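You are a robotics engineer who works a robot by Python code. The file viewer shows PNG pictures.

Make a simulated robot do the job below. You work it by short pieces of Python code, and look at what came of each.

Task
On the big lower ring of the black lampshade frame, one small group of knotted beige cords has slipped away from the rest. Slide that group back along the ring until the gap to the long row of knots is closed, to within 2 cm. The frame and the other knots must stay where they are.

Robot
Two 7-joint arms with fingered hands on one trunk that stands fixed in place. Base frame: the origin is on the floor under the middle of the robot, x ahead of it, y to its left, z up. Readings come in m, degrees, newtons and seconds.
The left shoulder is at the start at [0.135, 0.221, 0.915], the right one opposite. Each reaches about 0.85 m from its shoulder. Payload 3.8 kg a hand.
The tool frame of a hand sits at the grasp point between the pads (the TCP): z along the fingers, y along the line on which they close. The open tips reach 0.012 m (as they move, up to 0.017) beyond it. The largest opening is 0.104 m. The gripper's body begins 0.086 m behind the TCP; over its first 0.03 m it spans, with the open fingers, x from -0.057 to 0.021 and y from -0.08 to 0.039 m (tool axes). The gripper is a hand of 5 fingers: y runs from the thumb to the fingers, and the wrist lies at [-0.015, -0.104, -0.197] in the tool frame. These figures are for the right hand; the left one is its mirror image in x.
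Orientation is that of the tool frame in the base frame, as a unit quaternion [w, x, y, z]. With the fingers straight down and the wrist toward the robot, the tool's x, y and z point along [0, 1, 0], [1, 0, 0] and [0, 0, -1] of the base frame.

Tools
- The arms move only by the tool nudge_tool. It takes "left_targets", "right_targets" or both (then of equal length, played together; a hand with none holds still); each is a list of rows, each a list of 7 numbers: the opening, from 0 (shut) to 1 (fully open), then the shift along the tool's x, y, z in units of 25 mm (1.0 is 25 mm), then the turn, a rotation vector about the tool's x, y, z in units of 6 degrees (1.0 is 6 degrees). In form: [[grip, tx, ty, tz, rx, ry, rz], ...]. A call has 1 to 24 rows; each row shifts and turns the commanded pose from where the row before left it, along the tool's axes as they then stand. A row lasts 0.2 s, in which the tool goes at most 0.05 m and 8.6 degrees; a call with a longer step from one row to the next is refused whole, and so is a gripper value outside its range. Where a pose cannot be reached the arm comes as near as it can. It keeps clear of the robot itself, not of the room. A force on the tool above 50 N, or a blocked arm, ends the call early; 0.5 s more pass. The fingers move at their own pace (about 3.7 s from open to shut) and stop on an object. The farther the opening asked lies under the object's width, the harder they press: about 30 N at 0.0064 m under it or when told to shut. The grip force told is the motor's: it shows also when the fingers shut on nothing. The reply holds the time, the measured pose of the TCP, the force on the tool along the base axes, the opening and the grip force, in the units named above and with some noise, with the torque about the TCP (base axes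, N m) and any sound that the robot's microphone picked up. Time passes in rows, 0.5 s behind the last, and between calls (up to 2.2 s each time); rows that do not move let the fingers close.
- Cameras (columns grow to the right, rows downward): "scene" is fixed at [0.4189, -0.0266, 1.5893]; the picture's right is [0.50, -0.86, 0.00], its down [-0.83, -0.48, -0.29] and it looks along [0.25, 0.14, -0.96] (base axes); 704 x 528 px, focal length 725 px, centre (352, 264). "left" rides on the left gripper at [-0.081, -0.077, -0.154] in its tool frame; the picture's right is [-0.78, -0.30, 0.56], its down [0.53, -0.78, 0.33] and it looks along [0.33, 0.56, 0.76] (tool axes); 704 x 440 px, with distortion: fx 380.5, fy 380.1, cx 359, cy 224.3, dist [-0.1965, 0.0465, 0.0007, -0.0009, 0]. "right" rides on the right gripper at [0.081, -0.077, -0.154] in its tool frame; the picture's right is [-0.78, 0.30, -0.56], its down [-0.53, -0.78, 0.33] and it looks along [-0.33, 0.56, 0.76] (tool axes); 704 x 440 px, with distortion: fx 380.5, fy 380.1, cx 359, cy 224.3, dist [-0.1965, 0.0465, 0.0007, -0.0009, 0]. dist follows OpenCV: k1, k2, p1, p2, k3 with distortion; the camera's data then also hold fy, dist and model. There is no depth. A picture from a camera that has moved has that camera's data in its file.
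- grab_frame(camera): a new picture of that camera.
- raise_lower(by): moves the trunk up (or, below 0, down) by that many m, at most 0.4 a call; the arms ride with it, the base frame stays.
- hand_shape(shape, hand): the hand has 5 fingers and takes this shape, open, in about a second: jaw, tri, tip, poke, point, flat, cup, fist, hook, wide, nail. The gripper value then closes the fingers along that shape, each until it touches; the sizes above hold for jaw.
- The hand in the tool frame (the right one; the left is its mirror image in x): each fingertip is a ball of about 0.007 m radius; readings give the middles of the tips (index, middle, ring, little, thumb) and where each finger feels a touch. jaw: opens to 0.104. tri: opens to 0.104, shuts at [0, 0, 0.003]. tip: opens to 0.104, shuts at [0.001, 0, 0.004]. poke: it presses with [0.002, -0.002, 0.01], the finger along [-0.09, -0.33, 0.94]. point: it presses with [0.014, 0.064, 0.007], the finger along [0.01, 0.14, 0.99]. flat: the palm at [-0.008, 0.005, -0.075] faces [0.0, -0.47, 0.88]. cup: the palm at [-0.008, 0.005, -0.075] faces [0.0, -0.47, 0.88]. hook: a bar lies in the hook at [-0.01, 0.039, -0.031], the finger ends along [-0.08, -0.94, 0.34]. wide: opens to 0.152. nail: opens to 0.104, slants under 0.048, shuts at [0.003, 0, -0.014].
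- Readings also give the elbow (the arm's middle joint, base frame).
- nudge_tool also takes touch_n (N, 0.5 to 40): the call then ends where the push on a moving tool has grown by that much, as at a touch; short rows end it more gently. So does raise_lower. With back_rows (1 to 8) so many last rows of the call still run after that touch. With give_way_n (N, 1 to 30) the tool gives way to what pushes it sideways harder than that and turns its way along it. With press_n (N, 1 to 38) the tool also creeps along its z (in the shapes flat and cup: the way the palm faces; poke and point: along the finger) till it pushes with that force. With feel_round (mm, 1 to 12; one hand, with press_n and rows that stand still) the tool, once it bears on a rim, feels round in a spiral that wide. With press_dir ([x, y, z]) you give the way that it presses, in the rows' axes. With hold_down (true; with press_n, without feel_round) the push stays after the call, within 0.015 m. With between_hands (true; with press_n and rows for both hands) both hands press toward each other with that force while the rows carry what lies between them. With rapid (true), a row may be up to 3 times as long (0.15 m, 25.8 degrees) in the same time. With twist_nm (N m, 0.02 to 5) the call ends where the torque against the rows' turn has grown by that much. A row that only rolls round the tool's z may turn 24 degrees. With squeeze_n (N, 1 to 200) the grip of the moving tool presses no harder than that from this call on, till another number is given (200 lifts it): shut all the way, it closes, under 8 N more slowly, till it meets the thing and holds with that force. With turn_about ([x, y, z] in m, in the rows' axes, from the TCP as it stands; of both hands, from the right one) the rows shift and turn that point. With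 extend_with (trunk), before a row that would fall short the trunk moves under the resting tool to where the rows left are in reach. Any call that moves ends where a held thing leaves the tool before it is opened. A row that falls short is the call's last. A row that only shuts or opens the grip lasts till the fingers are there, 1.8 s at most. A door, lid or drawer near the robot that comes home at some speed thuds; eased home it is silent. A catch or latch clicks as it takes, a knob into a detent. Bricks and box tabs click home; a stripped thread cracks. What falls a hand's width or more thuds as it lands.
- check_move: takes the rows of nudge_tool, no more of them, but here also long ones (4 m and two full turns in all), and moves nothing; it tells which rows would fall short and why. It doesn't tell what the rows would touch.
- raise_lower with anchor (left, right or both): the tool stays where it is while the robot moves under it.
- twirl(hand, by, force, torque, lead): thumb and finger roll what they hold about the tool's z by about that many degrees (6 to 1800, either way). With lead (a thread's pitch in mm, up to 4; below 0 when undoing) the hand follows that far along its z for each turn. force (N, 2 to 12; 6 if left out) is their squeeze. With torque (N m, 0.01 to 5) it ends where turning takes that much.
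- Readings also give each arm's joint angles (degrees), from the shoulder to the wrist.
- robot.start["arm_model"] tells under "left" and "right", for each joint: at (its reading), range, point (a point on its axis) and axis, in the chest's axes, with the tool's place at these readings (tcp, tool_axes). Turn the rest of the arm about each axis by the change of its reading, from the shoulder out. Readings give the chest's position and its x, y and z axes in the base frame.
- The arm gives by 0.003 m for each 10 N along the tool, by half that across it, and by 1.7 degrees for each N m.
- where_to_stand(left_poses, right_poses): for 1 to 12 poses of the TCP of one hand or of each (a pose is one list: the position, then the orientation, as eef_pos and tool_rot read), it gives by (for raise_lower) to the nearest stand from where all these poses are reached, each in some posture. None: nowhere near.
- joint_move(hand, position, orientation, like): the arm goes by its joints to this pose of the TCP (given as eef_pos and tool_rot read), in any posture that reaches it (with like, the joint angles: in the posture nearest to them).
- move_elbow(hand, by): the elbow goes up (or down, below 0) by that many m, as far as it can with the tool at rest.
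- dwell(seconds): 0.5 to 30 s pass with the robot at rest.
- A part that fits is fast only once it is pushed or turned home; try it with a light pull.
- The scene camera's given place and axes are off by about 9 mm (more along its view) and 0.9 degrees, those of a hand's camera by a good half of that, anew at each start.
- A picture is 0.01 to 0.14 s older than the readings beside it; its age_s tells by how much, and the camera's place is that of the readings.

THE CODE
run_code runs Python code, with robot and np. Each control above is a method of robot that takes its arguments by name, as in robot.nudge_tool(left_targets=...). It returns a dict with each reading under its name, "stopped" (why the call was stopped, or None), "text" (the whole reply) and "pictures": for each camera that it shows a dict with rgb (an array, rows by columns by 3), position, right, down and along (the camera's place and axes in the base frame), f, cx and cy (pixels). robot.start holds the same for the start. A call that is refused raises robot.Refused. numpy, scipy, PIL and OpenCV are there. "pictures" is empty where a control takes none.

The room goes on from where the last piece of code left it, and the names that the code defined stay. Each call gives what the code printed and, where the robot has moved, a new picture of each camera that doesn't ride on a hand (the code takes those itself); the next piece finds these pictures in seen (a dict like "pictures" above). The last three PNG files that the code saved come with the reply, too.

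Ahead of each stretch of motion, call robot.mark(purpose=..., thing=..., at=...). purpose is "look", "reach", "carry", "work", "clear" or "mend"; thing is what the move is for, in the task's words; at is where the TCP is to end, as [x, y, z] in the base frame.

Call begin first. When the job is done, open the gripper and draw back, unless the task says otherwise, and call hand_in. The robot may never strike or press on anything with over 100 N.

Request:
begin()

```text
The code runs in /workdir/runs/start0.
time_s: 0.0
left_eef_pos: [0.5296, 0.2687, 0.9444]
left_tool_rot: [0.0, 0.707, 0.707, 0.001]
left_contact_force: [0.1, -0.2, -0.5]
left_ft_torque: [0.0, 0.0, 0.0]
left_grip_width: 0.1039
left_grip_force: 0.0
left_shape: jaw
left_fingertips: [[-0.0061, 0.0582, 0.0031], [0.0117, 0.0592, 0.0036], [0.0278, 0.06, 0.0], [0.043, 0.0571, -0.0192], [-0.0008, -0.0589, 0.002]]
left_joint angles: [98.6, 56.6, -24.2, 117.5, 71.6, -115.2, 40.3]
left_elbow: [0.3039, 0.4575, 0.8862]
right_eef_pos: [0.522, -0.1784, 0.8983]
right_tool_rot: [-0.001, 0.707, 0.707, -0.002]
right_contact_force: [-0.2, -0.9, 0.0]
right_ft_torque: [0.0, 0.02, -0.01]
right_grip_width: 0.1035
right_grip_force: 0.1
right_shape: jaw
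right_fingertips: [[0.0061, 0.0578, 0.0035], [-0.0109, 0.0589, 0.0041], [-0.028, 0.0588, 0.0002], [-0.0436, 0.0572, -0.0186], [0.0003, -0.0597, 0.002]]
right_joint angles: [99.5, 48.1, -35.1, 125.8, 66.6, -115.2, 55.6]
right_elbow: [0.3416, -0.4261, 0.8797]
trunk travel left (down, up): [-0.034, 0.423]
chest position: [0.0992, 0.001, 0.9312]
chest axes: [[0.8949, 0.0002, -0.4462], [-0.0002, 1.0, 0.0], [0.4462, 0.0001, 0.8949]]
at 0 s; pictures: scene
```

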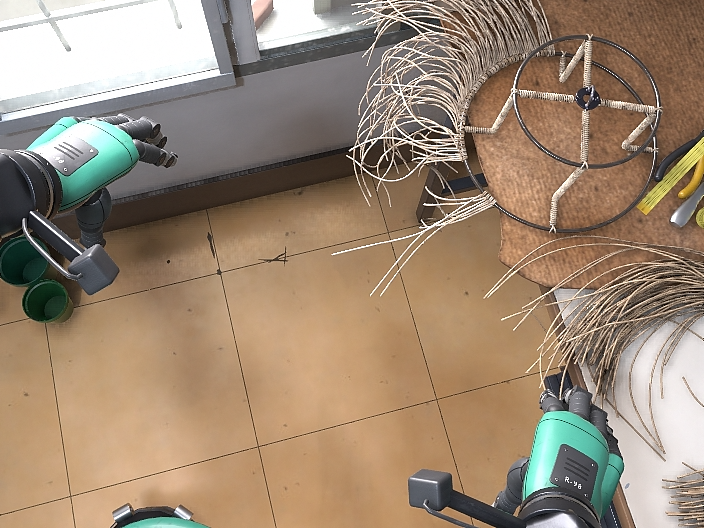

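```python
from PIL import Image
import cv2
print(robot.start.keys())
P={}
for c in ['scene','left','right']:
    r=robot.grab_frame(camera=c)
    p=r['pictures'][c]; P[c]=p
    print(c,{k:v for k,v in p.items() if k!='rgb'})
im=Image.fromarray(P['scene']['rgb'])
im.crop((320,0,704,320)).resize((1536,1280),Image.LANCZOS).save('s.png')
Image.fromarray(P['left']['rgb']).save('l.png');Image.fromarray(P['right']['rgb']).save('r.png')
print(robot.start['arm_model'])
```

```text
dict_keys(['stopped', 'text', 'time_s', 'left_eef_pos', 'left_tool_rot', 'left_contact_force', 'left_ft_torque', 'left_grip_width', 'left_grip_force', 'left_shape', 'left_fingertips', 'left_joint angles', 'left_elbow', 'right_eef_pos', 'right_tool_rot', 'right_contact_force', 'right_ft_torque', 'right_grip_width', 'right_grip_force', 'right_shape', 'right_fingertips', 'right_joint angles', 'right_elbow', 'trunk travel left (down, up)', 'chest position', 'chest axes', 'pictures', 'arm_model'])
scene {'position': array([ 0.4189, -0.0266,  1.5893]), 'right': array([ 0.5049, -0.8632,  0.    ]), 'down': array([-0.8269, -0.4837, -0.2868]), 'along': array([ 0.2476,  0.1448, -0.958 ]), 'f': 725.3, 'cx': 352.0, 'cy': 264.0, 'age_s': 0.059}
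left {'position': array([0.4525, 0.1893, 1.0979]), 'right': array([-0.2956, -0.7763, -0.5568]), 'down': array([-0.7787,  0.5334, -0.3304]), 'along': array([ 0.5535,  0.3358, -0.7622]), 'f': 380.5, 'cx': 359.0, 'cy': 224.3, 'fy': 380.1, 'dist': array([-0.1965,  0.0465,  0.0007, -0.0009,  0.    ]), 'model': 'radial', 'age_s': 0.055}
right {'position': array([ 0.4454, -0.0976,  1.0535]), 'right': array([ 0.2962, -0.7762,  0.5566]), 'down': array([-0.778 , -0.5341, -0.331 ]), 'along': array([ 0.5542, -0.335 , -0.7621]), 'f': 380.5, 'cx': 359.0, 'cy': 224.3, 'fy': 380.1, 'dist': array([-0.1965,  0.0465,  0.0007, -0.0009,  0.    ]), 'model': 'radial', 'age_s': 0.039}
{'left': {'at': [98.59, 56.64, -24.18, 117.53, 71.6, -115.17, 40.35], 'range': [[-66.0, 170.0], [-23.0, 147.0], [-147.0, 147.0], [2.0, 144.0], [-164.0, 164.0], [-115.0, 115.0], [-172.0, 172.0]], 'point': [[0.0395, 0.1521, 0.0001], [0.0395, 0.2211, 0.0001], [0.0872, 0.2942, 0.0073], [0.2043, 0.4583, 0.0524], [0.2137, 0.4156, 0.1523], [0.1975, 0.285, 0.3323], [0.2467, 0.285, 0.3078]], 'axis': [[0.0, -1.0, 0.0], [-0.1498, 0.0, 0.9887], [-0.5437, -0.8352, -0.0824], [0.8147, -0.5017, -0.2909], [0.0725, 0.5859, -0.8071], [-0.2888, -0.7623, -0.5793], [-0.8949, -0.0002, 0.4464]], 'slides': [False, False, False, False, False, False, False], 'tcp': [0.379, 0.27, 0.2023], 'tool_axes': [[-0.0002, 1.0, -0.0001], [0.895, 0.0003, 0.446], [0.446, 0.0, -0.895]]}, 'right': {'at': [99.49, 48.14, -35.12, 125.77, 66.62, -115.17, 55.61], 'range': [[-66.0, 170.0], [-23.0, 147.0], [-147.0, 147.0], [2.0, 144.0], [-164.0, 164.0], [-115.0, 115.0], [-172.0, 172.0]], 'point': [[0.0395, -0.1521, 0.0001], [0.0395, -0.2211, 0.0001], [0.0972, -0.2864, 0.0098], [0.2402, -0.4273, 0.0583], [0.2451, -0.3601, 0.1441], [0.2113, -0.1936, 0.2885], [0.2605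, -0.1936, 0.2639]], 'axis': [[0.0, -1.0, 0.0], [0.1653, 0.0, -0.9862], [0.6581, -0.7448, 0.1103], [-0.6959, -0.5459, 0.4666], [-0.1515, 0.7468, 0.6476], [0.3682, -0.5653, 0.7381], [0.8947, -0.0005, -0.4467]], 'slides': [False, False, False, False, False, False, False], 'tcp': [0.3927, -0.1787, 0.1585], 'tool_axes': [[0.0007, 1.0, 0.0003], [0.8952, -0.0008, 0.4457], [0.4457, 0.0, -0.8952]]}}
at 0 s; pictures: s.png, l.png, r.png
```

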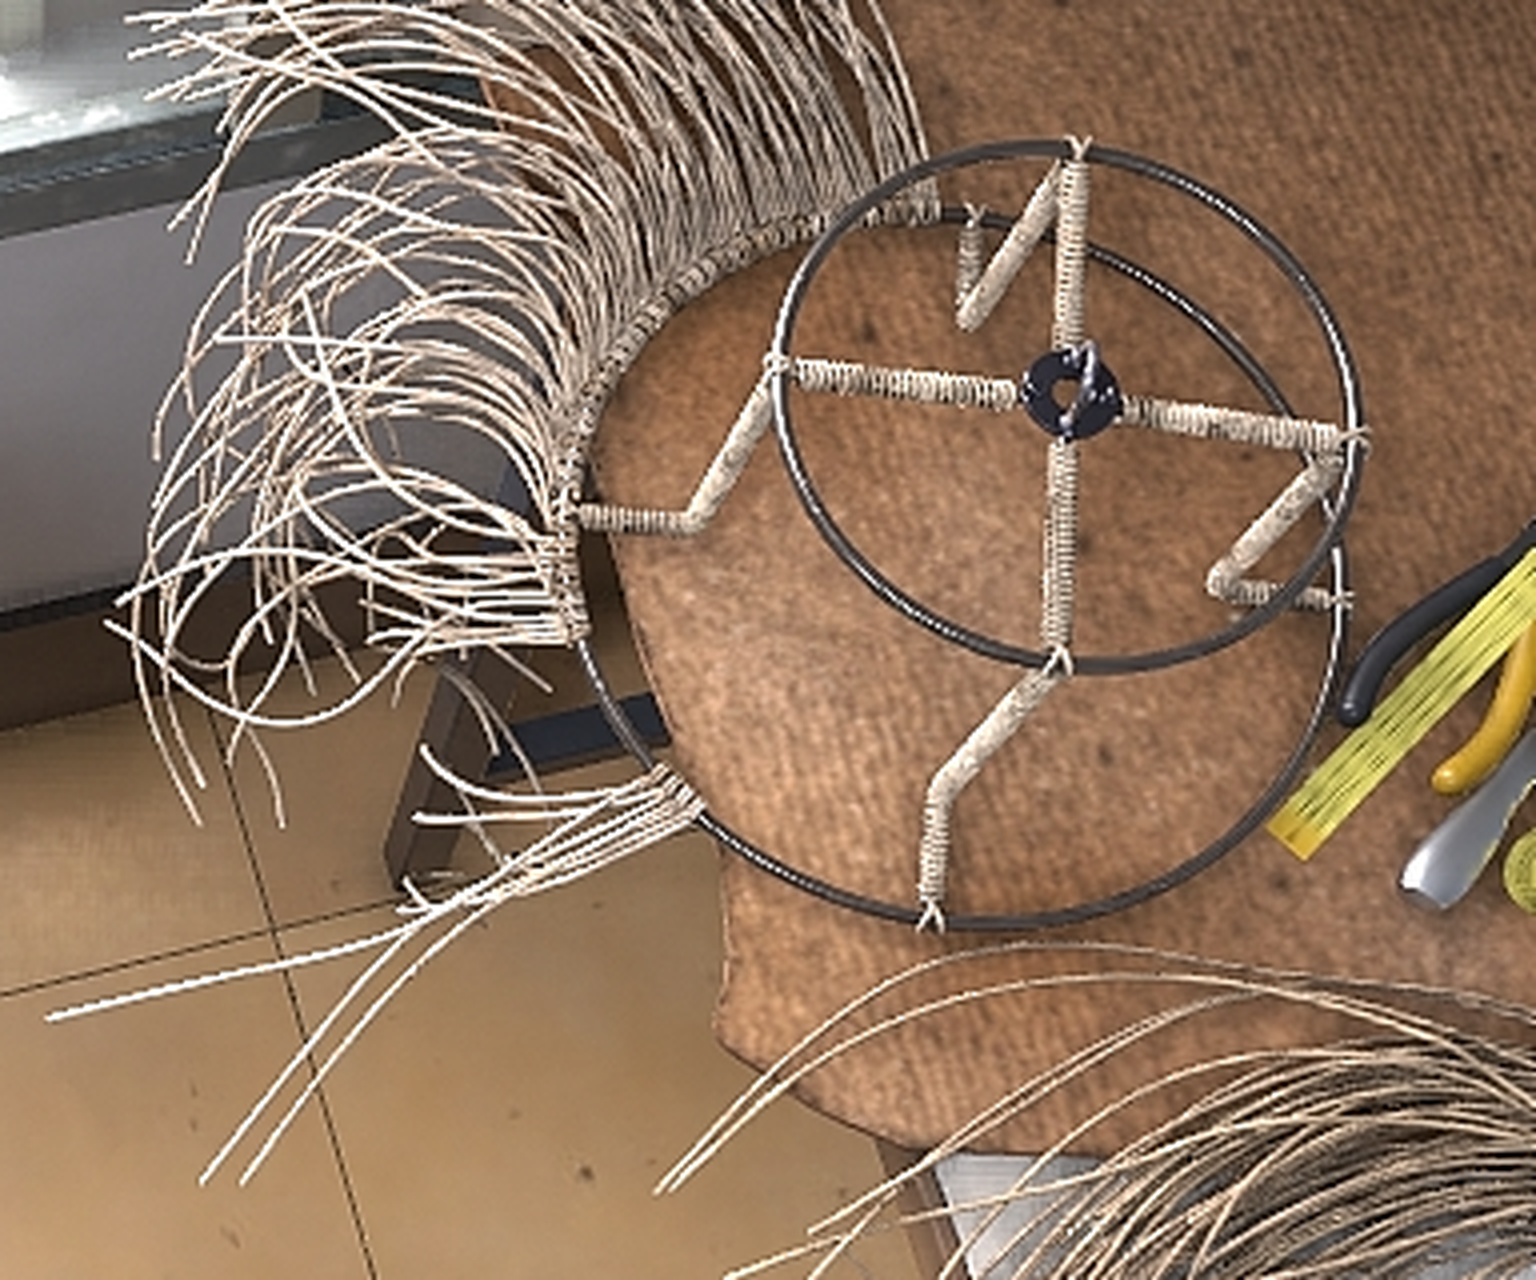

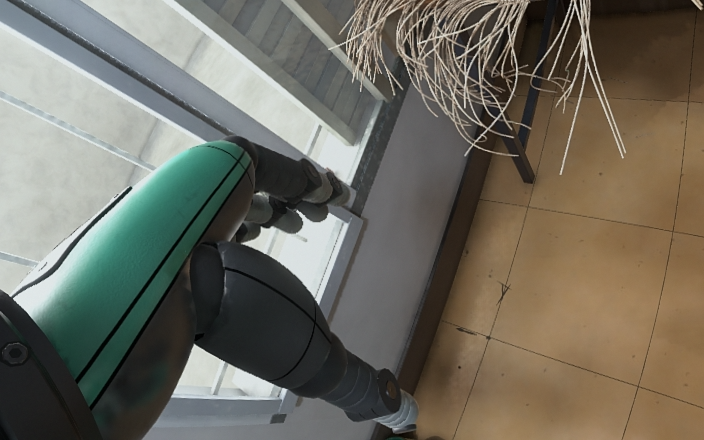

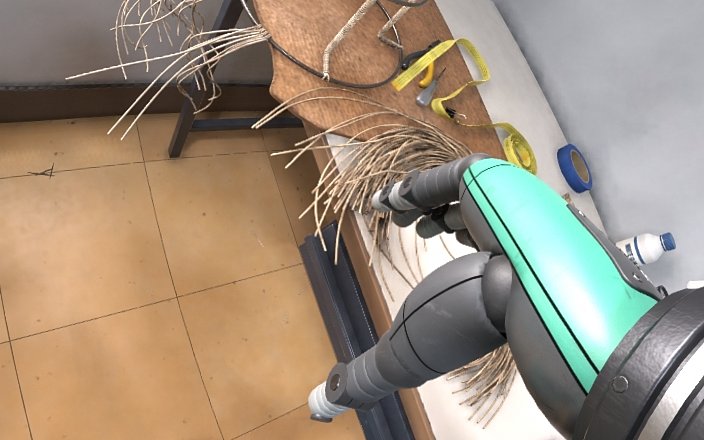

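```python
def zoom(p,box,s,name):
    im=Image.fromarray(p['rgb']).crop(box); im=im.resize((im.width*s,im.height*s),Image.BICUBIC); im.save(name)
zoom(P['right'],(200,0,460,140),6,'r.png')
zoom(P['scene'],(430,110,590,250),9,'s.png')
zoom(P['left'],(420,0,680,200),5,'l.png')
def ray(p,uv):
    uv=np.array(uv,float)
    if 'dist' in p:
        K=np.array([[p['f'],0,p['cx']],[0,p['fy'],p['cy']],[0,0,1]])
        x,y=cv2.undistortPoints(uv.reshape(1,1,2),K,np.array(p['dist'],float)).ravel()
    else: x,y=(uv[0]-p['cx'])/p['f'],(uv[1]-p['cy'])/p['f']
    d=p['right']*x+p['down']*y+p['along']; return np.array(p['position']),d/np.linalg.norm(d)
def proj(p,X):
    X=np.atleast_2d(X)-p['position']
    C=np.stack([X@p['right'],X@p['down'],X@p['along']],1)
    K=np.array([[p['f'],0,p['cx']],[0,p.get('fy',p['f']),p['cy']],[0,0,1]])
    return cv2.projectPoints(C,np.zeros(3),np.zeros(3),K,np.array(p.get('dist',np.zeros(5)),float))[0].reshape(-1,2)
def tri(*obs):
    A=np.zeros((3,3));b=np.zeros(3);R=[ray(p,uv) for p,uv in obs]
    for o,d in R:
        M=np.eye(3)-np.outer(d,d);A+=M;b+=M@o
    X=np.linalg.solve(A,b)
    return X,[np.linalg.norm(np.cross(X-o,d)) for o,d in R]
def onz(p,uv,z):
    o,d=ray(p,uv);return o+d*(z-o[2])/d[2]
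print(tri((P['scene'],(490,198.8)),(P['right'],(267,34))))
print(tri((P['scene'],(552.8,229)),(P['right'],(326,78))))
print(tri((P['scene'],(332,254.5)),(P['right'],(66,78))))
```

```text
(array([ 0.79232799, -0.0218536 ,  0.76636118]), [np.float64(0.017004389530173306), np.float64(0.017004389530173303)])
(array([ 0.78852434, -0.1036482 ,  0.77356053]), [np.float64(0.015802446863306802), np.float64(0.015802446863306795)])
(array([0.67361569, 0.13944196, 0.63614414]), [np.float64(0.013583302334026043), np.float64(0.013583302334026085)])
at 0 s; pictures: r.png, s.png, l.png
```

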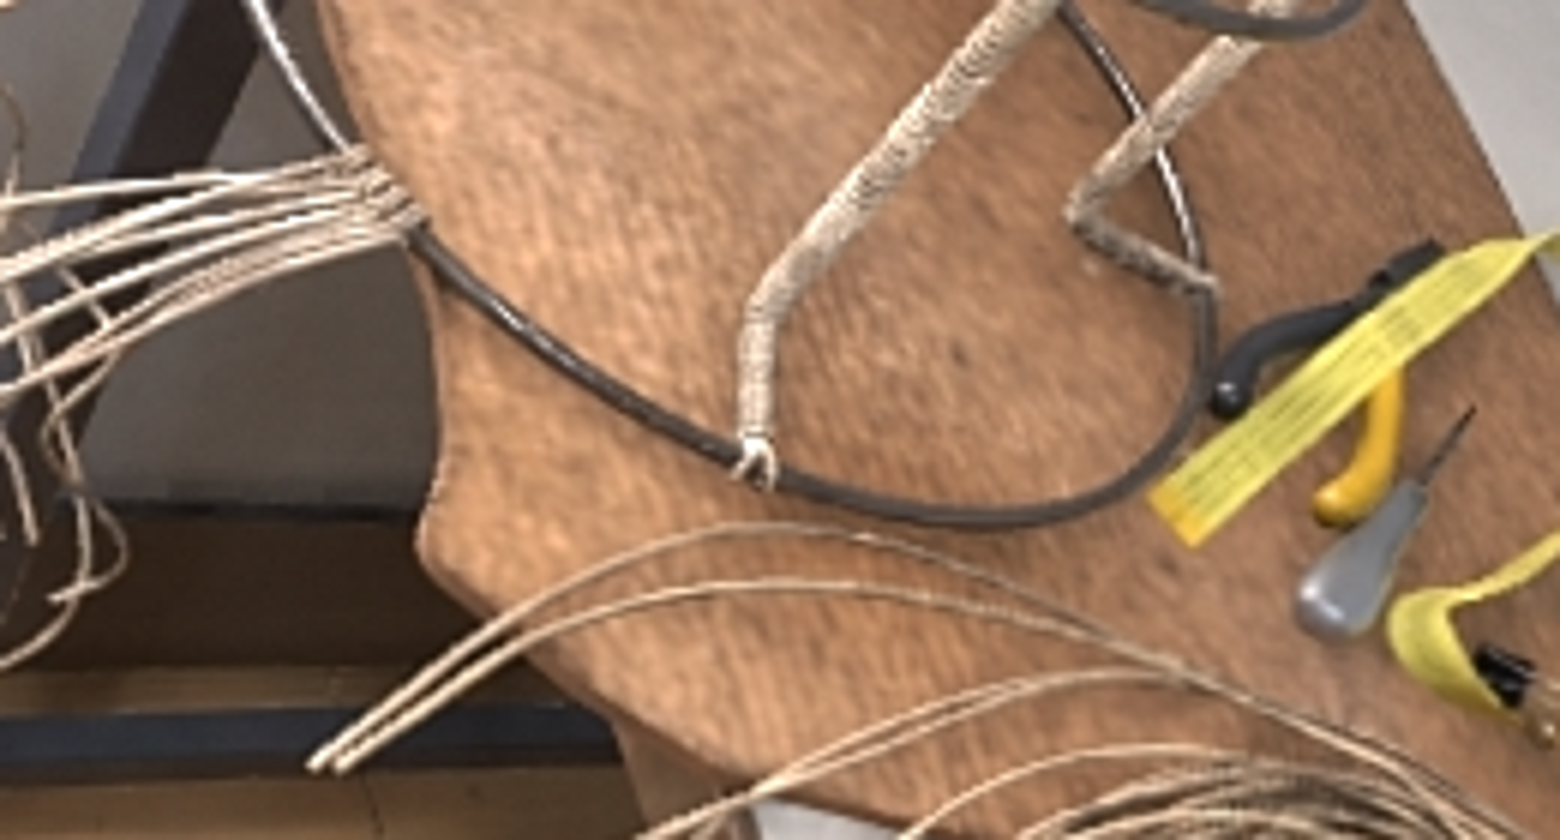

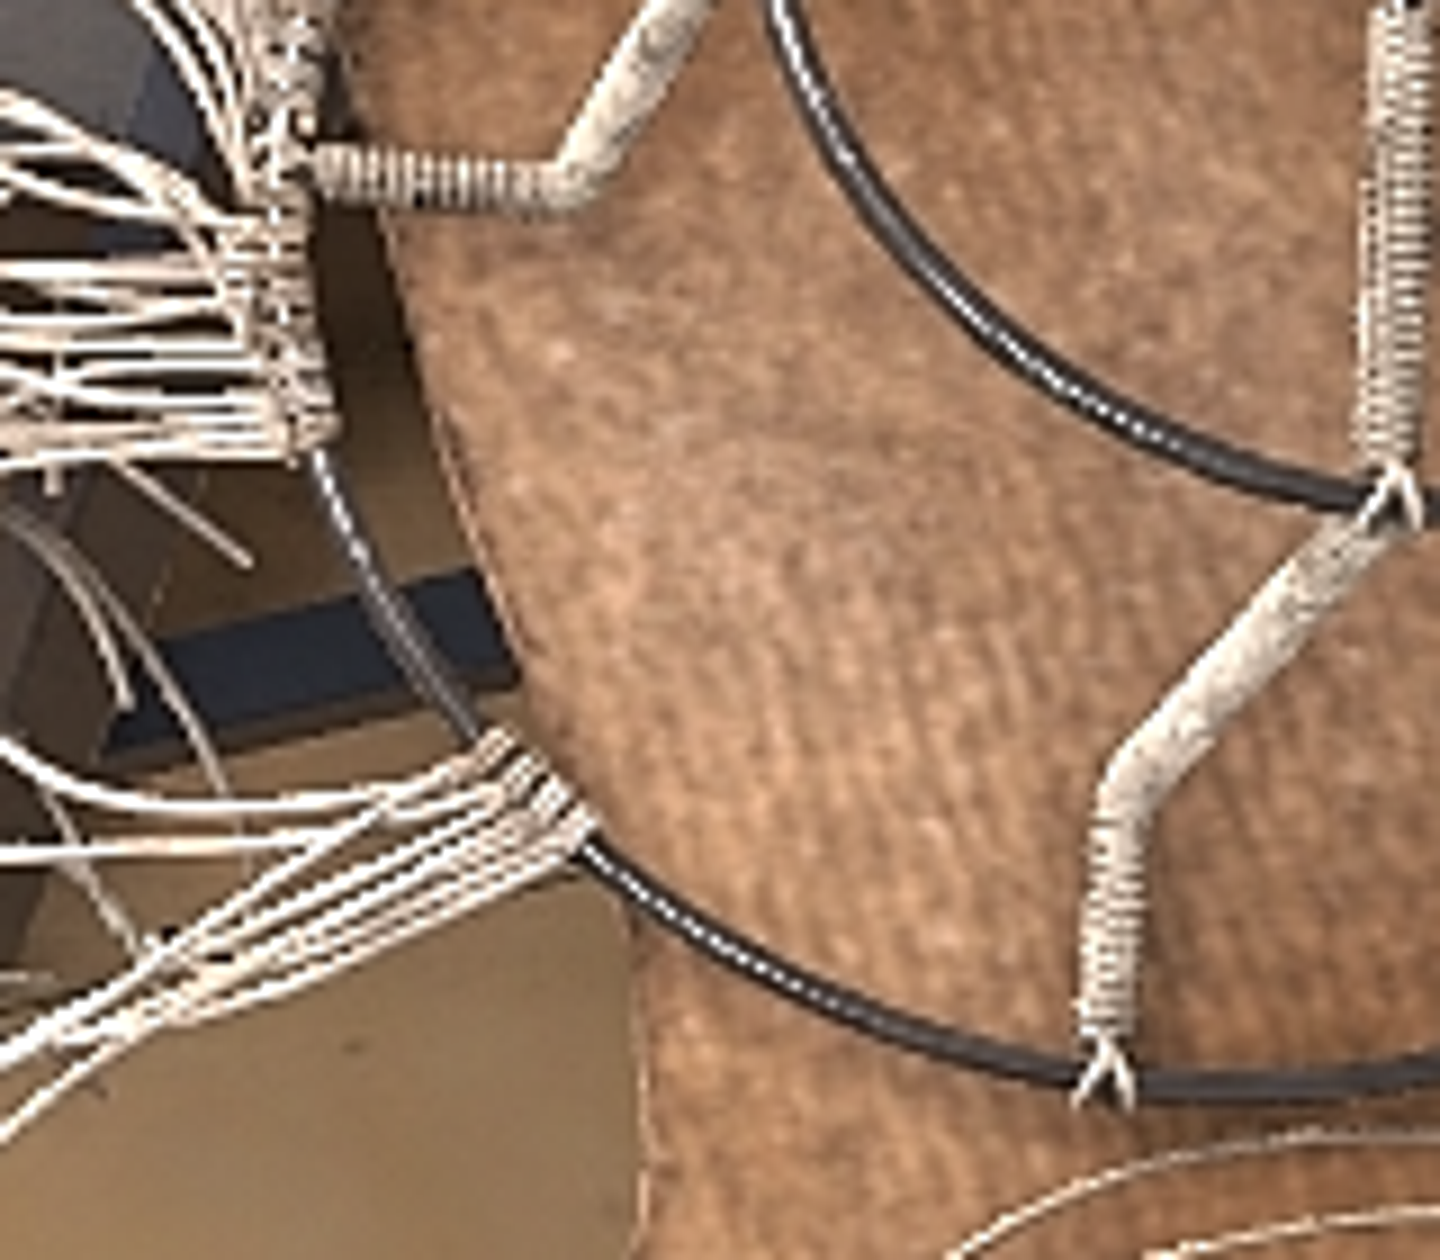

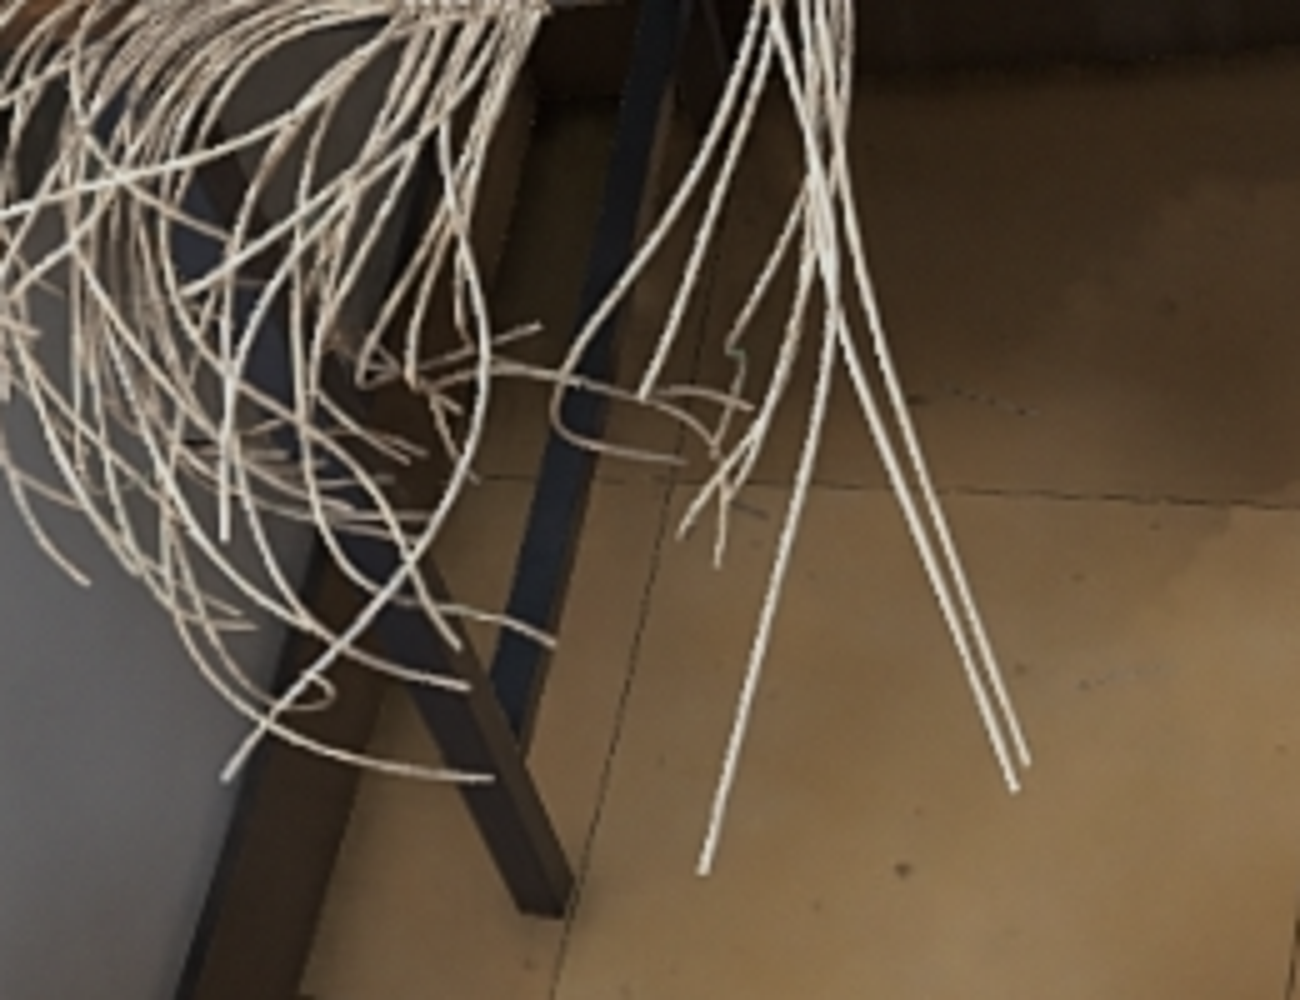

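```python
def avg(c,n=4):
    ps=[robot.grab_frame(camera=c)['pictures'][c] for _ in range(n)]
    p=dict(ps[-1]); p['rgb']=np.mean([q['rgb'] for q in ps],0).astype(np.uint8)
    for k in ['position','right','down','along']: p[k]=np.mean([q[k] for q in ps],0)
    return p
for c in P: P[c]=avg(c)
zoom(P['scene'],(0,0,704,528),2,'s.png')
zoom(P['left'],(0,0,704,440),2,'l.png')
zoom(P['right'],(0,0,704,440),2,'r.png')
r=robot.grab_frame(camera='scene');print(r['text'])
```

```text
taken
at 0 s; pictures: s.png, l.png, r.png
```

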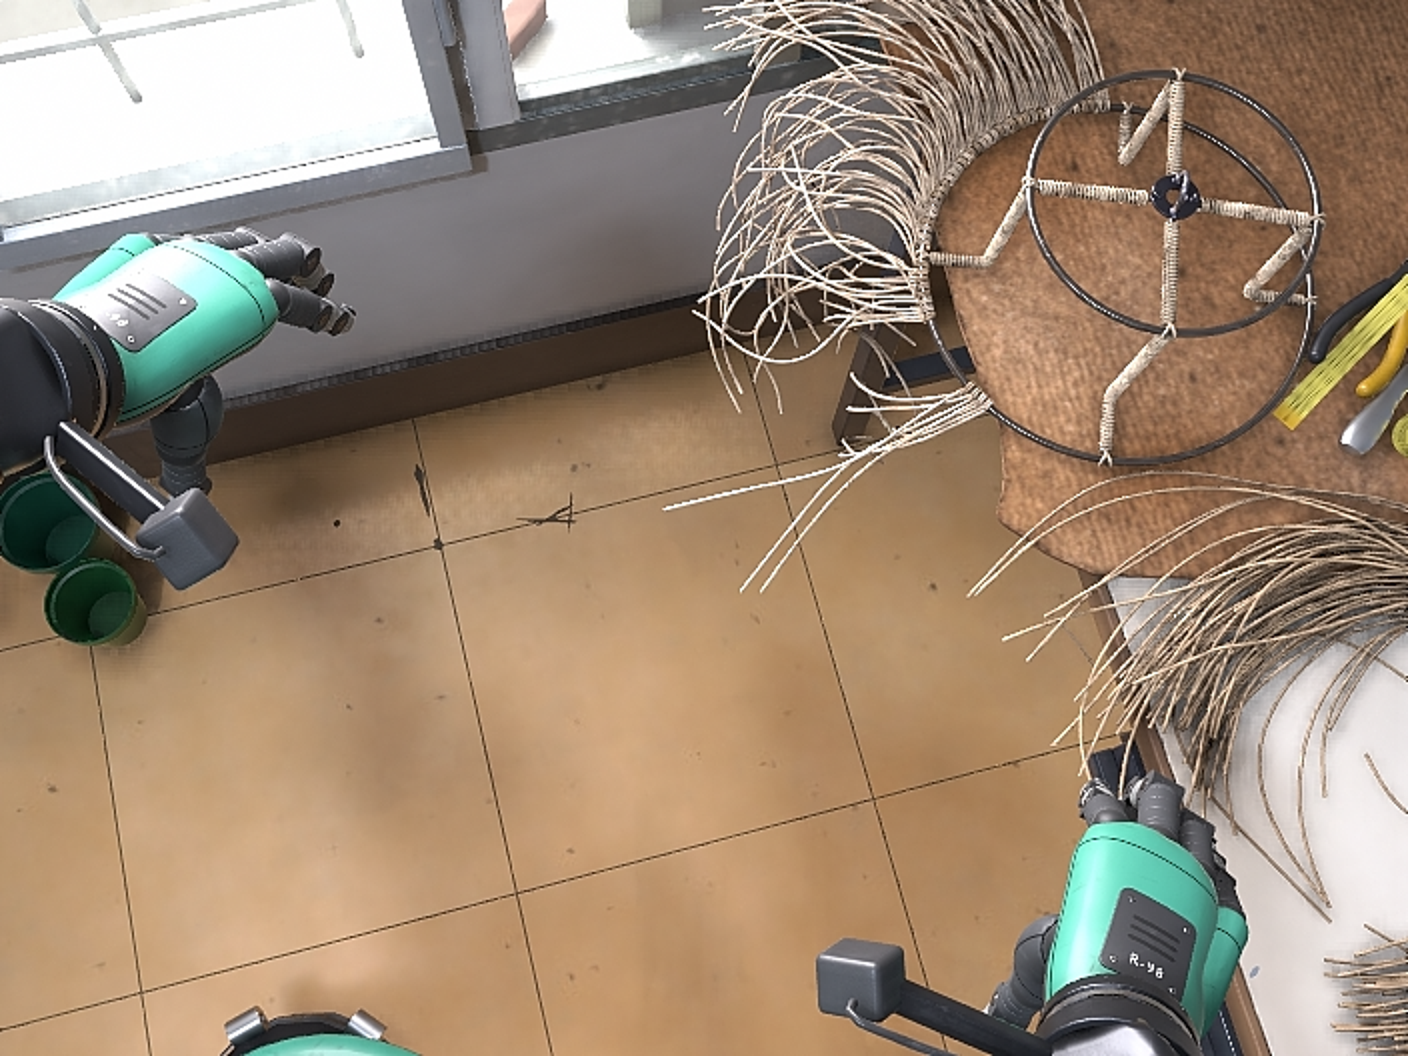

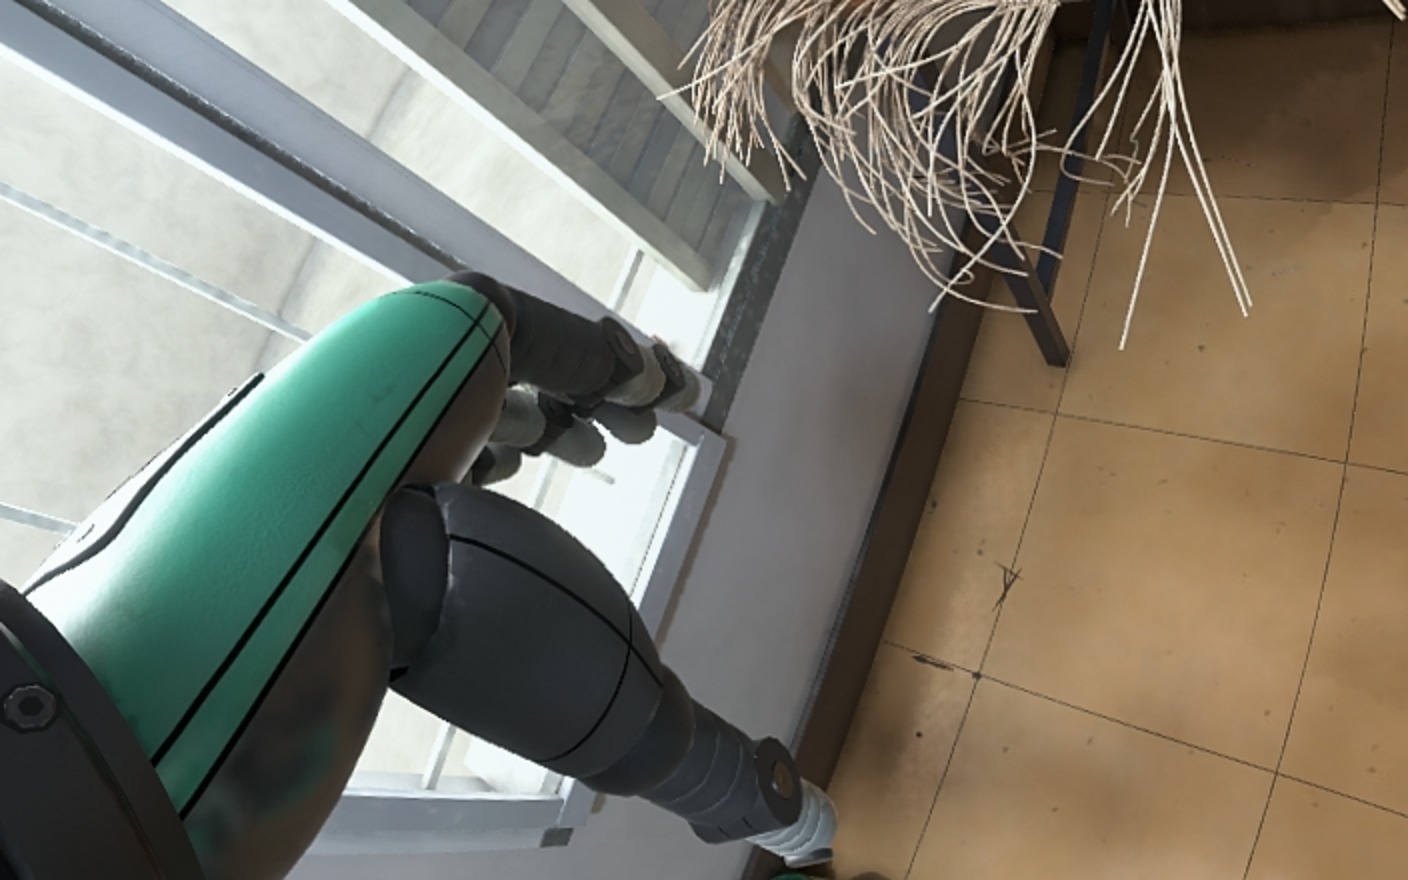

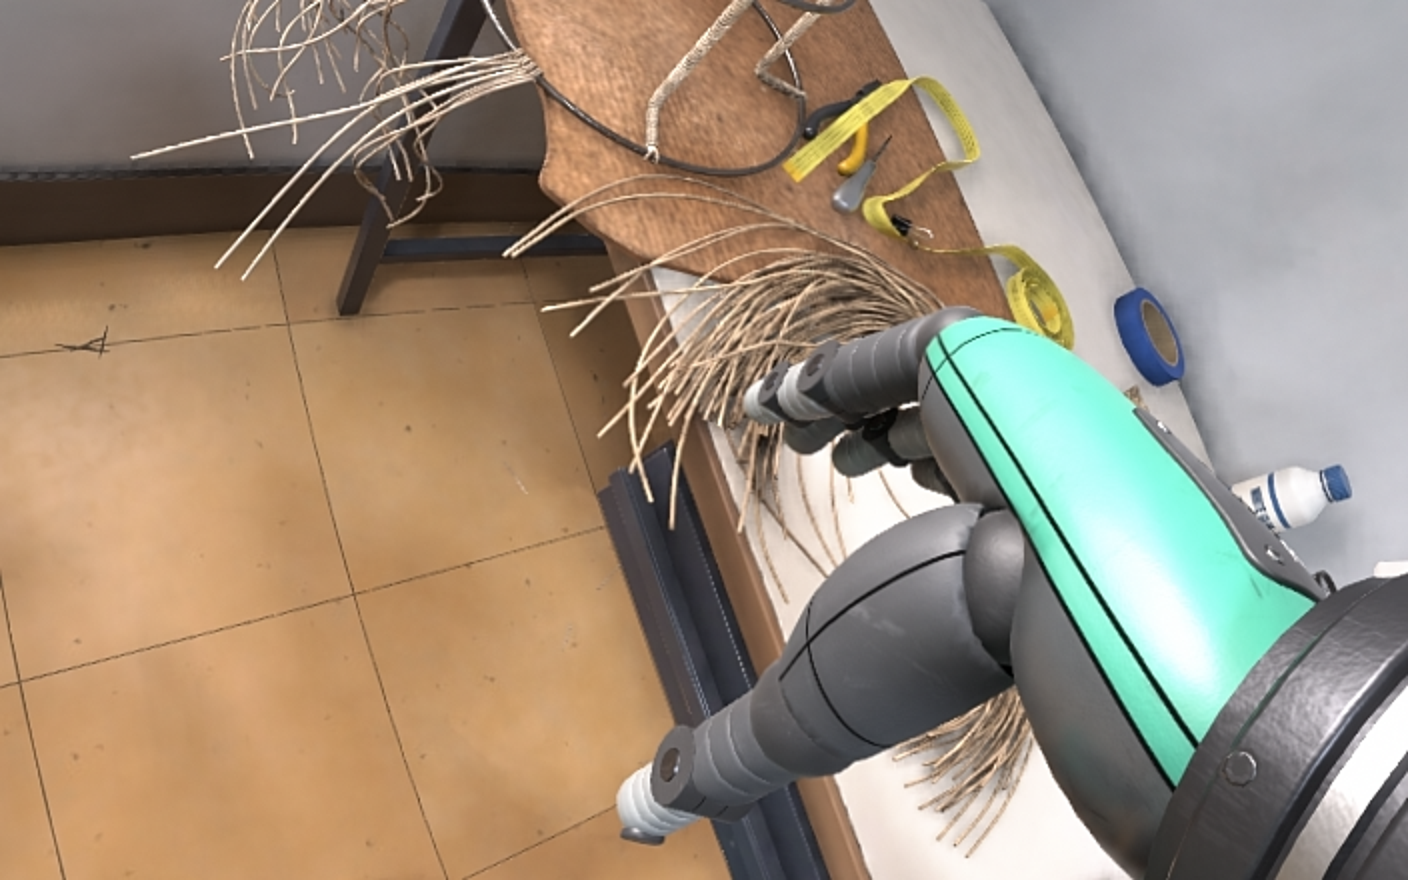

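```python
from scipy.optimize import least_squares
from scipy.spatial.transform import Rotation as Rot
def Rq(q): return Rot.from_quat([q[1],q[2],q[3],q[0]]).as_matrix()
def qR(R):
    q=Rot.from_matrix(R).as_quat();return [q[3],q[0],q[1],q[2]]
def corr(p,d):
    q=dict(p);M=np.stack([p['right'],p['down'],p['along']],1)
    U,_,Vt=np.linalg.svd(M);M=U@Vt
    q['position']=p['position']+M@d[:3];M=M@Rot.from_rotvec(d[3:]).as_matrix()
    q['right'],q['down'],q['along']=M.T;return q
h=lambda *a:np.array(a)/2
pts={ # name:(z or None, obs)
't1':(0,{'scene':h(439,545),'left':h(977,676)}),
't2':(0,{'scene':h(778,466),'left':h(1057,414),'right':h(288,323)}),
't3':(0,{'scene':h(874,799),'left':h(1346,463),'right':h(354,594)}),
't4':(0,{'scene':h(516,893),'left':h(1277,773),'right':h(20,684)}),
't5':(0,{'left':h(1107,194),'right':h(534,303)}),
'm1':(0,{'scene':h(337,523),'left':h(919,735)}),
'm2':(0,{'scene':h(933,587),'left':h(1201,348),'right':h(407,429)}),
'm3':(0,{'scene':h(571,514),'left':h(1010,570),'right':h(104,343)}),
'c1':(None,{'scene':h(664,510),'left':h(1121,349),'right':h(131,157)}),
'c2':(None,{'scene':h(741,592),'left':h(1246,316),'right':h(216,268)}),
'c3':(None,{'scene':h(761,592),'left':h(1251,306),'right':h(243,279)}),
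'c4':(None,{'scene':h(968,597),'right':h(503,256)}),
'c5':(None,{'scene':h(1003,640),'right':h(542,310)}),
'c6':(None,{'scene':h(1027,660),'right':h(572,336)}),
'c7':(None,{'scene':h(693,311),'left':h(930,311),'right':h(221,58)}),
'sp1':(None,{'scene':np.array([430+1105/9,110+1078/9]),'right':np.array([200+755/6,462/6])}),
'sp1k':(None,{'scene':np.array([430+1122/9,110+785/9]),'right':np.array([200+762/6,305/6])}),
'sp2':(None,{'scene':np.array([320+1342/4,602/4]),'right':np.array([200+1203/6,283/6])}),
'sp2k':(None,{'scene':np.array([320+1217/4,585/4]),'right':np.array([200+1077/6,212/6])}),
'g0':(None,{'scene':np.array([430+583/9,110+848/9]),'right':np.array([200+412/6,232/6])}),
'g1':(None,{'scene':np.array([430+477/9,110+738/9]),'right':np.array([200+346/6,152/6])}),
'rowend':(None,{'scene':np.array([430+313/9,110+452/9]),'left':np.array([420+548/5,1.0])}),
'tape':(None,{'scene':np.array([320+1305/4,860/4]),'right':np.array([200+1193/6,548/6])}),
}
S=robot.start
tipsW={s:(np.array(S[s+'_eef_pos'])+np.array(S[s+'_fingertips'])@Rq(S[s+'_tool_rot']).T) for s in ['left','right']}
for s in ['left','right']:
    print(s,'own',(proj(P[s],tipsW[s])*2).round(0).tolist(),'scene',(proj(P['scene'],tipsW[s])*2).round(0).tolist(), proj(P['scene'],P[s]['position'])*2)
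cams=['scene','left','right']
def BA(pts,views,known=[]):
    names=list(pts)
    X0=[tri(*[(views[c][1],uv) for c,uv in pts[n][1].items()])[0] for n in names]
    def res(x,verbose=False):
        D={c:x[6*i:6*i+6] for i,c in enumerate(cams)}
        Q={v:corr(p,D[c]) for v,(c,p) in views.items()}
        out=[]
        for c in cams:
            k=1 if c=='scene' else .55
            out+=list(D[c][:3]/(np.array([.005,.005,.008])*k))+list(D[c][3:]/(np.radians(.55)*k))
        for j,n in enumerate(names):
            X=x[18+3*j:21+3*j];z,ob=pts[n];e=[]
            if z is not None: out.append((X[2]-z)/.002)
            for c,uv in ob.items():
                e+=list((proj(Q[c],X)[0]-uv)/.6)
            out+=e
            if verbose: print(n,X.round(4),(np.array(e)*.6).round(1))
        for v,X,uv,sg in known:
            e=(proj(Q[v],X)[0]-uv); out+=list(e/sg)
            if verbose: print('known',v,e.round(1))
        return np.array(out)
    s=least_squares(res,np.r_[np.zeros(18),np.ravel(X0)],loss='soft_l1',f_scale=2,x_scale=.01)
    res(s.x,True)
    D={c:s.x[6*i:6*i+6] for i,c in enumerate(cams)}
    for c in cams: print(c,(D[c][:3]*1000).round(1),np.degrees(D[c][3:]).round(2))
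    return D,{n:s.x[18+3*j:21+3*j] for j,n in enumerate(names)}
views={c:(c,P[c]) for c in cams}
D,X=BA(pts,views)
```

```text
left own [[684.0, 398.0], [639.0, 430.0], [591.0, 452.0], [511.0, 466.0], [812.0, 817.0]] scene [[366.0, 335.0], [337.0, 317.0], [308.0, 297.0], [268.0, 269.0], [214.0, 529.0]] [[222.49629382 552.78248312]]
right own [[750.0, 407.0], [793.0, 437.0], [843.0, 463.0], [922.0, 474.0], [626.0, 827.0]] scene [[1143.0, 818.0], [1176.0, 834.0], [1212.0, 853.0], [1256.0, 870.0], [1043.0, 1053.0]] [[ 916.55280896 1000.82496831]]
t1 [ 6.713e-01  4.247e-01 -1.000e-04] [-0.2 -0.1  0.2 -0.1]
t2 [9.537e-01 1.377e-01 3.000e-04] [-0.3 -0.2 -0.2 -0.1  0.3  0.5]
t3 [ 6.713e-01 -1.437e-01  2.000e-04] [-0.1  0.1 -0.4 -0.2  0.1  0.4]
t4 [ 3.881e-01  1.390e-01 -2.000e-04] [ 0.5  0.6 -0.2 -0.2 -0.5 -0.4]
t5 [ 1.2344e+00 -1.4260e-01 -4.0000e-04] [ 0.5 -0.2 -0.3 -0.5]
m1 [ 0.6333  0.539  -0.    ] [-0.1  0.1 -0.1 -0.1]
m2 [ 9.168e-01 -8.790e-02  1.000e-04] [-0.2  0.1 -0.1  0.3  0.5 -0.1]
m3 [7.817e-01 3.140e-01 3.000e-04] [ 0.4 -0.6  0.2  0.5 -0.1  0.3]
c1 [0.6631 0.1175 0.6653] [-0.2 -0.2  0.2  0.1  0.1 -0. ]
c2 [0.6438 0.0449 0.6501] [-0.  -0.1  0.1  0.1  0.1 -0.1]
c3 [0.6539 0.0339 0.6363] [ 0.1  0.2 -0.2 -0.2 -0.2  0.1]
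c4 [ 0.6894 -0.0843  0.7444] [-0.2 -0.1  0.2  0.1]
c5 [ 0.677  -0.1154  0.7424] [-0.2 -0.1  0.1  0.1]
c6 [ 0.6729 -0.1342  0.7443] [ 0.4  0.2 -0.3 -0.2]
c7 [0.85   0.2016 0.5447] [ 0.2 -0.   0.   0.1 -0.1 -0. ]
sp1 [ 0.8086 -0.1176  0.7555] [ 0.  0. -0. -0.]
sp1k [ 0.8484 -0.1005  0.7573] [ 0.1  0.  -0.1 -0. ]
sp2 [ 0.9754 -0.1851  0.756 ] [-0.1 -0.1  0.1  0.1]
sp2k [ 0.9589 -0.1476  0.7575] [ 0.  0. -0. -0.]
g0 [ 0.8015 -0.0391  0.7556] [-0.2 -0.1  0.2  0.1]
g1 [ 0.8086 -0.0191  0.7558] [ 0.1  0.  -0.1 -0. ]
rowend [0.8358 0.0214 0.7551] [ 0.   0.1 -0.1 -0. ]
tape [ 0.8904 -0.2124  0.7498] [ 0.1  0.1 -0.1 -0.1]
scene [  4.    2.8 -19. ] [-0.17  1.3  -0.39]
left [ 0.7 -0.2  6.2] [ 0.13 -0.18 -0.04]
right [-1.3 -0.4 -2.5] [-0.29 -0.25 -0.09]
at 0 s; pictures: none, as the robot has not moved
```

```python
from PIL import ImageDraw
Q={c:corr(P[c],D[c]) for c in cams}
z4=lambda u,v:np.array([320+u/4,v/4]); z9=lambda u,v:np.array([430+u/9,110+v/9])
low=[z9(318,465),z9(375,590),z9(455,712),z9(600,862),z9(720,950),z9(900,1035),z9(1050,1075),z9(1250,1088),z9(1420,1072),z4(1200,866),z4(1300,752),z4(1340,640),z4(1290,412),z4(1200,315),z4(1120,262),z4(1000,222),z4(955,214)]
up=[z4(1076,150),z4(1010,148),z4(900,180),z4(810,268),z4(779,380),z4(812,510),z4(900,608),z4(1000,656),z4(1120,665),z4(1230,631),z4(1320,552),z4(1354,440),z4(1325,315),z4(1250,220),z4(1170,173)]
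def circ(p,uvs,z):
    W=np.array([onz(p,uv,z) for uv in uvs])
    s=least_squares(lambda x:np.hypot(W[:,0]-x[0],W[:,1]-x[1])-x[2],[.9,-.05,.12]);return s.x,(s.fun*1000).round(1)
cl,e=circ(Q['scene'],low,.7556);print(cl,e)
for z in [.84,.86,.88,.9,.92]: print(z,circ(Q['scene'],up,z))
ang=lambda X:np.degrees(np.arctan2(X[1]-cl[1],X[0]-cl[0]))%360
for n in ['sp1','sp1k','g0','g1','rowend','sp2']: print(n,ang(X[n]),np.hypot(*(X[n][:2]-cl[:2])))
for uv in [z9(285,170),z9(570,190),z4(973,215)]: W=onz(Q['scene'],uv,.7556);print(W,ang(W))
print('table edge')
for uv in [z9(345,50),z9(400,290),z9(470,560),z9(530,700),z9(625,910),z9(645,1100),z4(718,1030),z4(900,1145)]: W=onz(Q['scene'],uv,.75);print(W.round(4),ang(W).round(1),np.hypot(*(W[:2]-cl[:2])).round(4))
def over(p,box,s,name,pts=[],lines=[]):
    im=Image.fromarray(p['rgb']).crop(box); im=im.resize((im.width*s,im.height*s),Image.BICUBIC);d=ImageDraw.Draw(im)
    for Xp,r in pts:
        uv=(proj(p,Xp)[0]-box[:2])*s; rr=r*p['f']/((Xp-p['position'])@p['along'])*s
        d.ellipse([uv[0]-rr,uv[1]-rr,uv[0]+rr,uv[1]+rr],outline='red')
    for L in lines:
        d.line([tuple(u) for u in (proj(p,L)-box[:2])*s],fill='cyan')
    im.save(name)
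over(Q['right'],(250,140,520,440),4,'r.png',[(t,.007) for t in tipsW['right']])
over(Q['left'],(200,140,470,440),4,'l.png',[(t,.007) for t in tipsW['left']])
over(Q['scene'],(0,0,704,528),2,'s.png',[(t,.007) for s in tipsW for t in tipsW[s]]+[(Q[s]['position'],.01) for s in tipsW])
```

```text
[ 0.92526631 -0.06895844  0.12711551] [ 0.1 -0.2 -0.2 -0.   0.4  0.4  0.2 -0.5 -0.1  0.5 -1.2 -0.2  1.3  0.
  0.1 -0.6 -0. ]
0.84 (array([ 0.93817304, -0.0724908 ,  0.08659016]), array([-0.3, -0.1, -0.2, -1. , -0.8,  0.5,  1.3,  1.1, -0.3, -1.2, -0.5,
       -0.5,  0.1,  1.2,  0.7]))
0.86 (array([ 0.92449573, -0.07149013,  0.08433134]), array([-0.2, -0.1, -0.2, -1. , -0.8,  0.4,  1.2,  1.1, -0.3, -1.2, -0.5,
       -0.5,  0.1,  1.2,  0.7]))
0.88 (array([ 0.91081841, -0.07048945,  0.08207252]), array([-0.2, -0.1, -0.2, -0.9, -0.7,  0.4,  1.2,  1. , -0.3, -1.1, -0.5,
       -0.4,  0.1,  1.2,  0.7]))
0.9 (array([ 0.8971411 , -0.06948878,  0.07981369]), array([-0.2, -0.1, -0.2, -0.9, -0.7,  0.4,  1.2,  1. , -0.3, -1.1, -0.5,
       -0.4,  0.1,  1.1,  0.7]))
0.92 (array([ 0.88346378, -0.0684881 ,  0.07755487]), array([-0.2, -0.1, -0.2, -0.9, -0.7,  0.4,  1.1,  1. , -0.3, -1.1, -0.4,
       -0.4,  0.1,  1.1,  0.7]))
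sp1 202.65260999046077 0.12642114151308848
sp1k 202.3199827422643 0.0831306698066167
g0 166.43017032083168 0.12727159729134635
g1 156.8378476629797 0.1268424727730453
rowend 134.71809832857826 0.1271275488068265
sp2 293.3368609565305 0.12651969726245918
[0.87286084 0.04561928 0.7556    ] 114.57836985723507
[0.89135882 0.00866492 0.7556    ] 113.59669695550448
[ 1.04295255 -0.02000931  0.7556    ] 22.583845285576384
table edge
[0.8976 0.0477 0.75  ] 103.3 0.1199
[0.8675 0.0228 0.75  ] 122.2 0.1085
[ 0.8351 -0.0054  0.75  ] 144.8 0.1103
[ 0.8203 -0.0227  0.75  ] 156.2 0.1147
[ 0.7989 -0.0488  0.75  ] 170.9 0.128
[ 0.7751 -0.064   0.75  ] 178.1 0.1502
[ 0.7441 -0.0768  0.75  ] 182.5 0.1813
[ 0.7399 -0.1419  0.75  ] 201.5 0.1993
at 0 s; pictures: r.png, l.png, s.png
```

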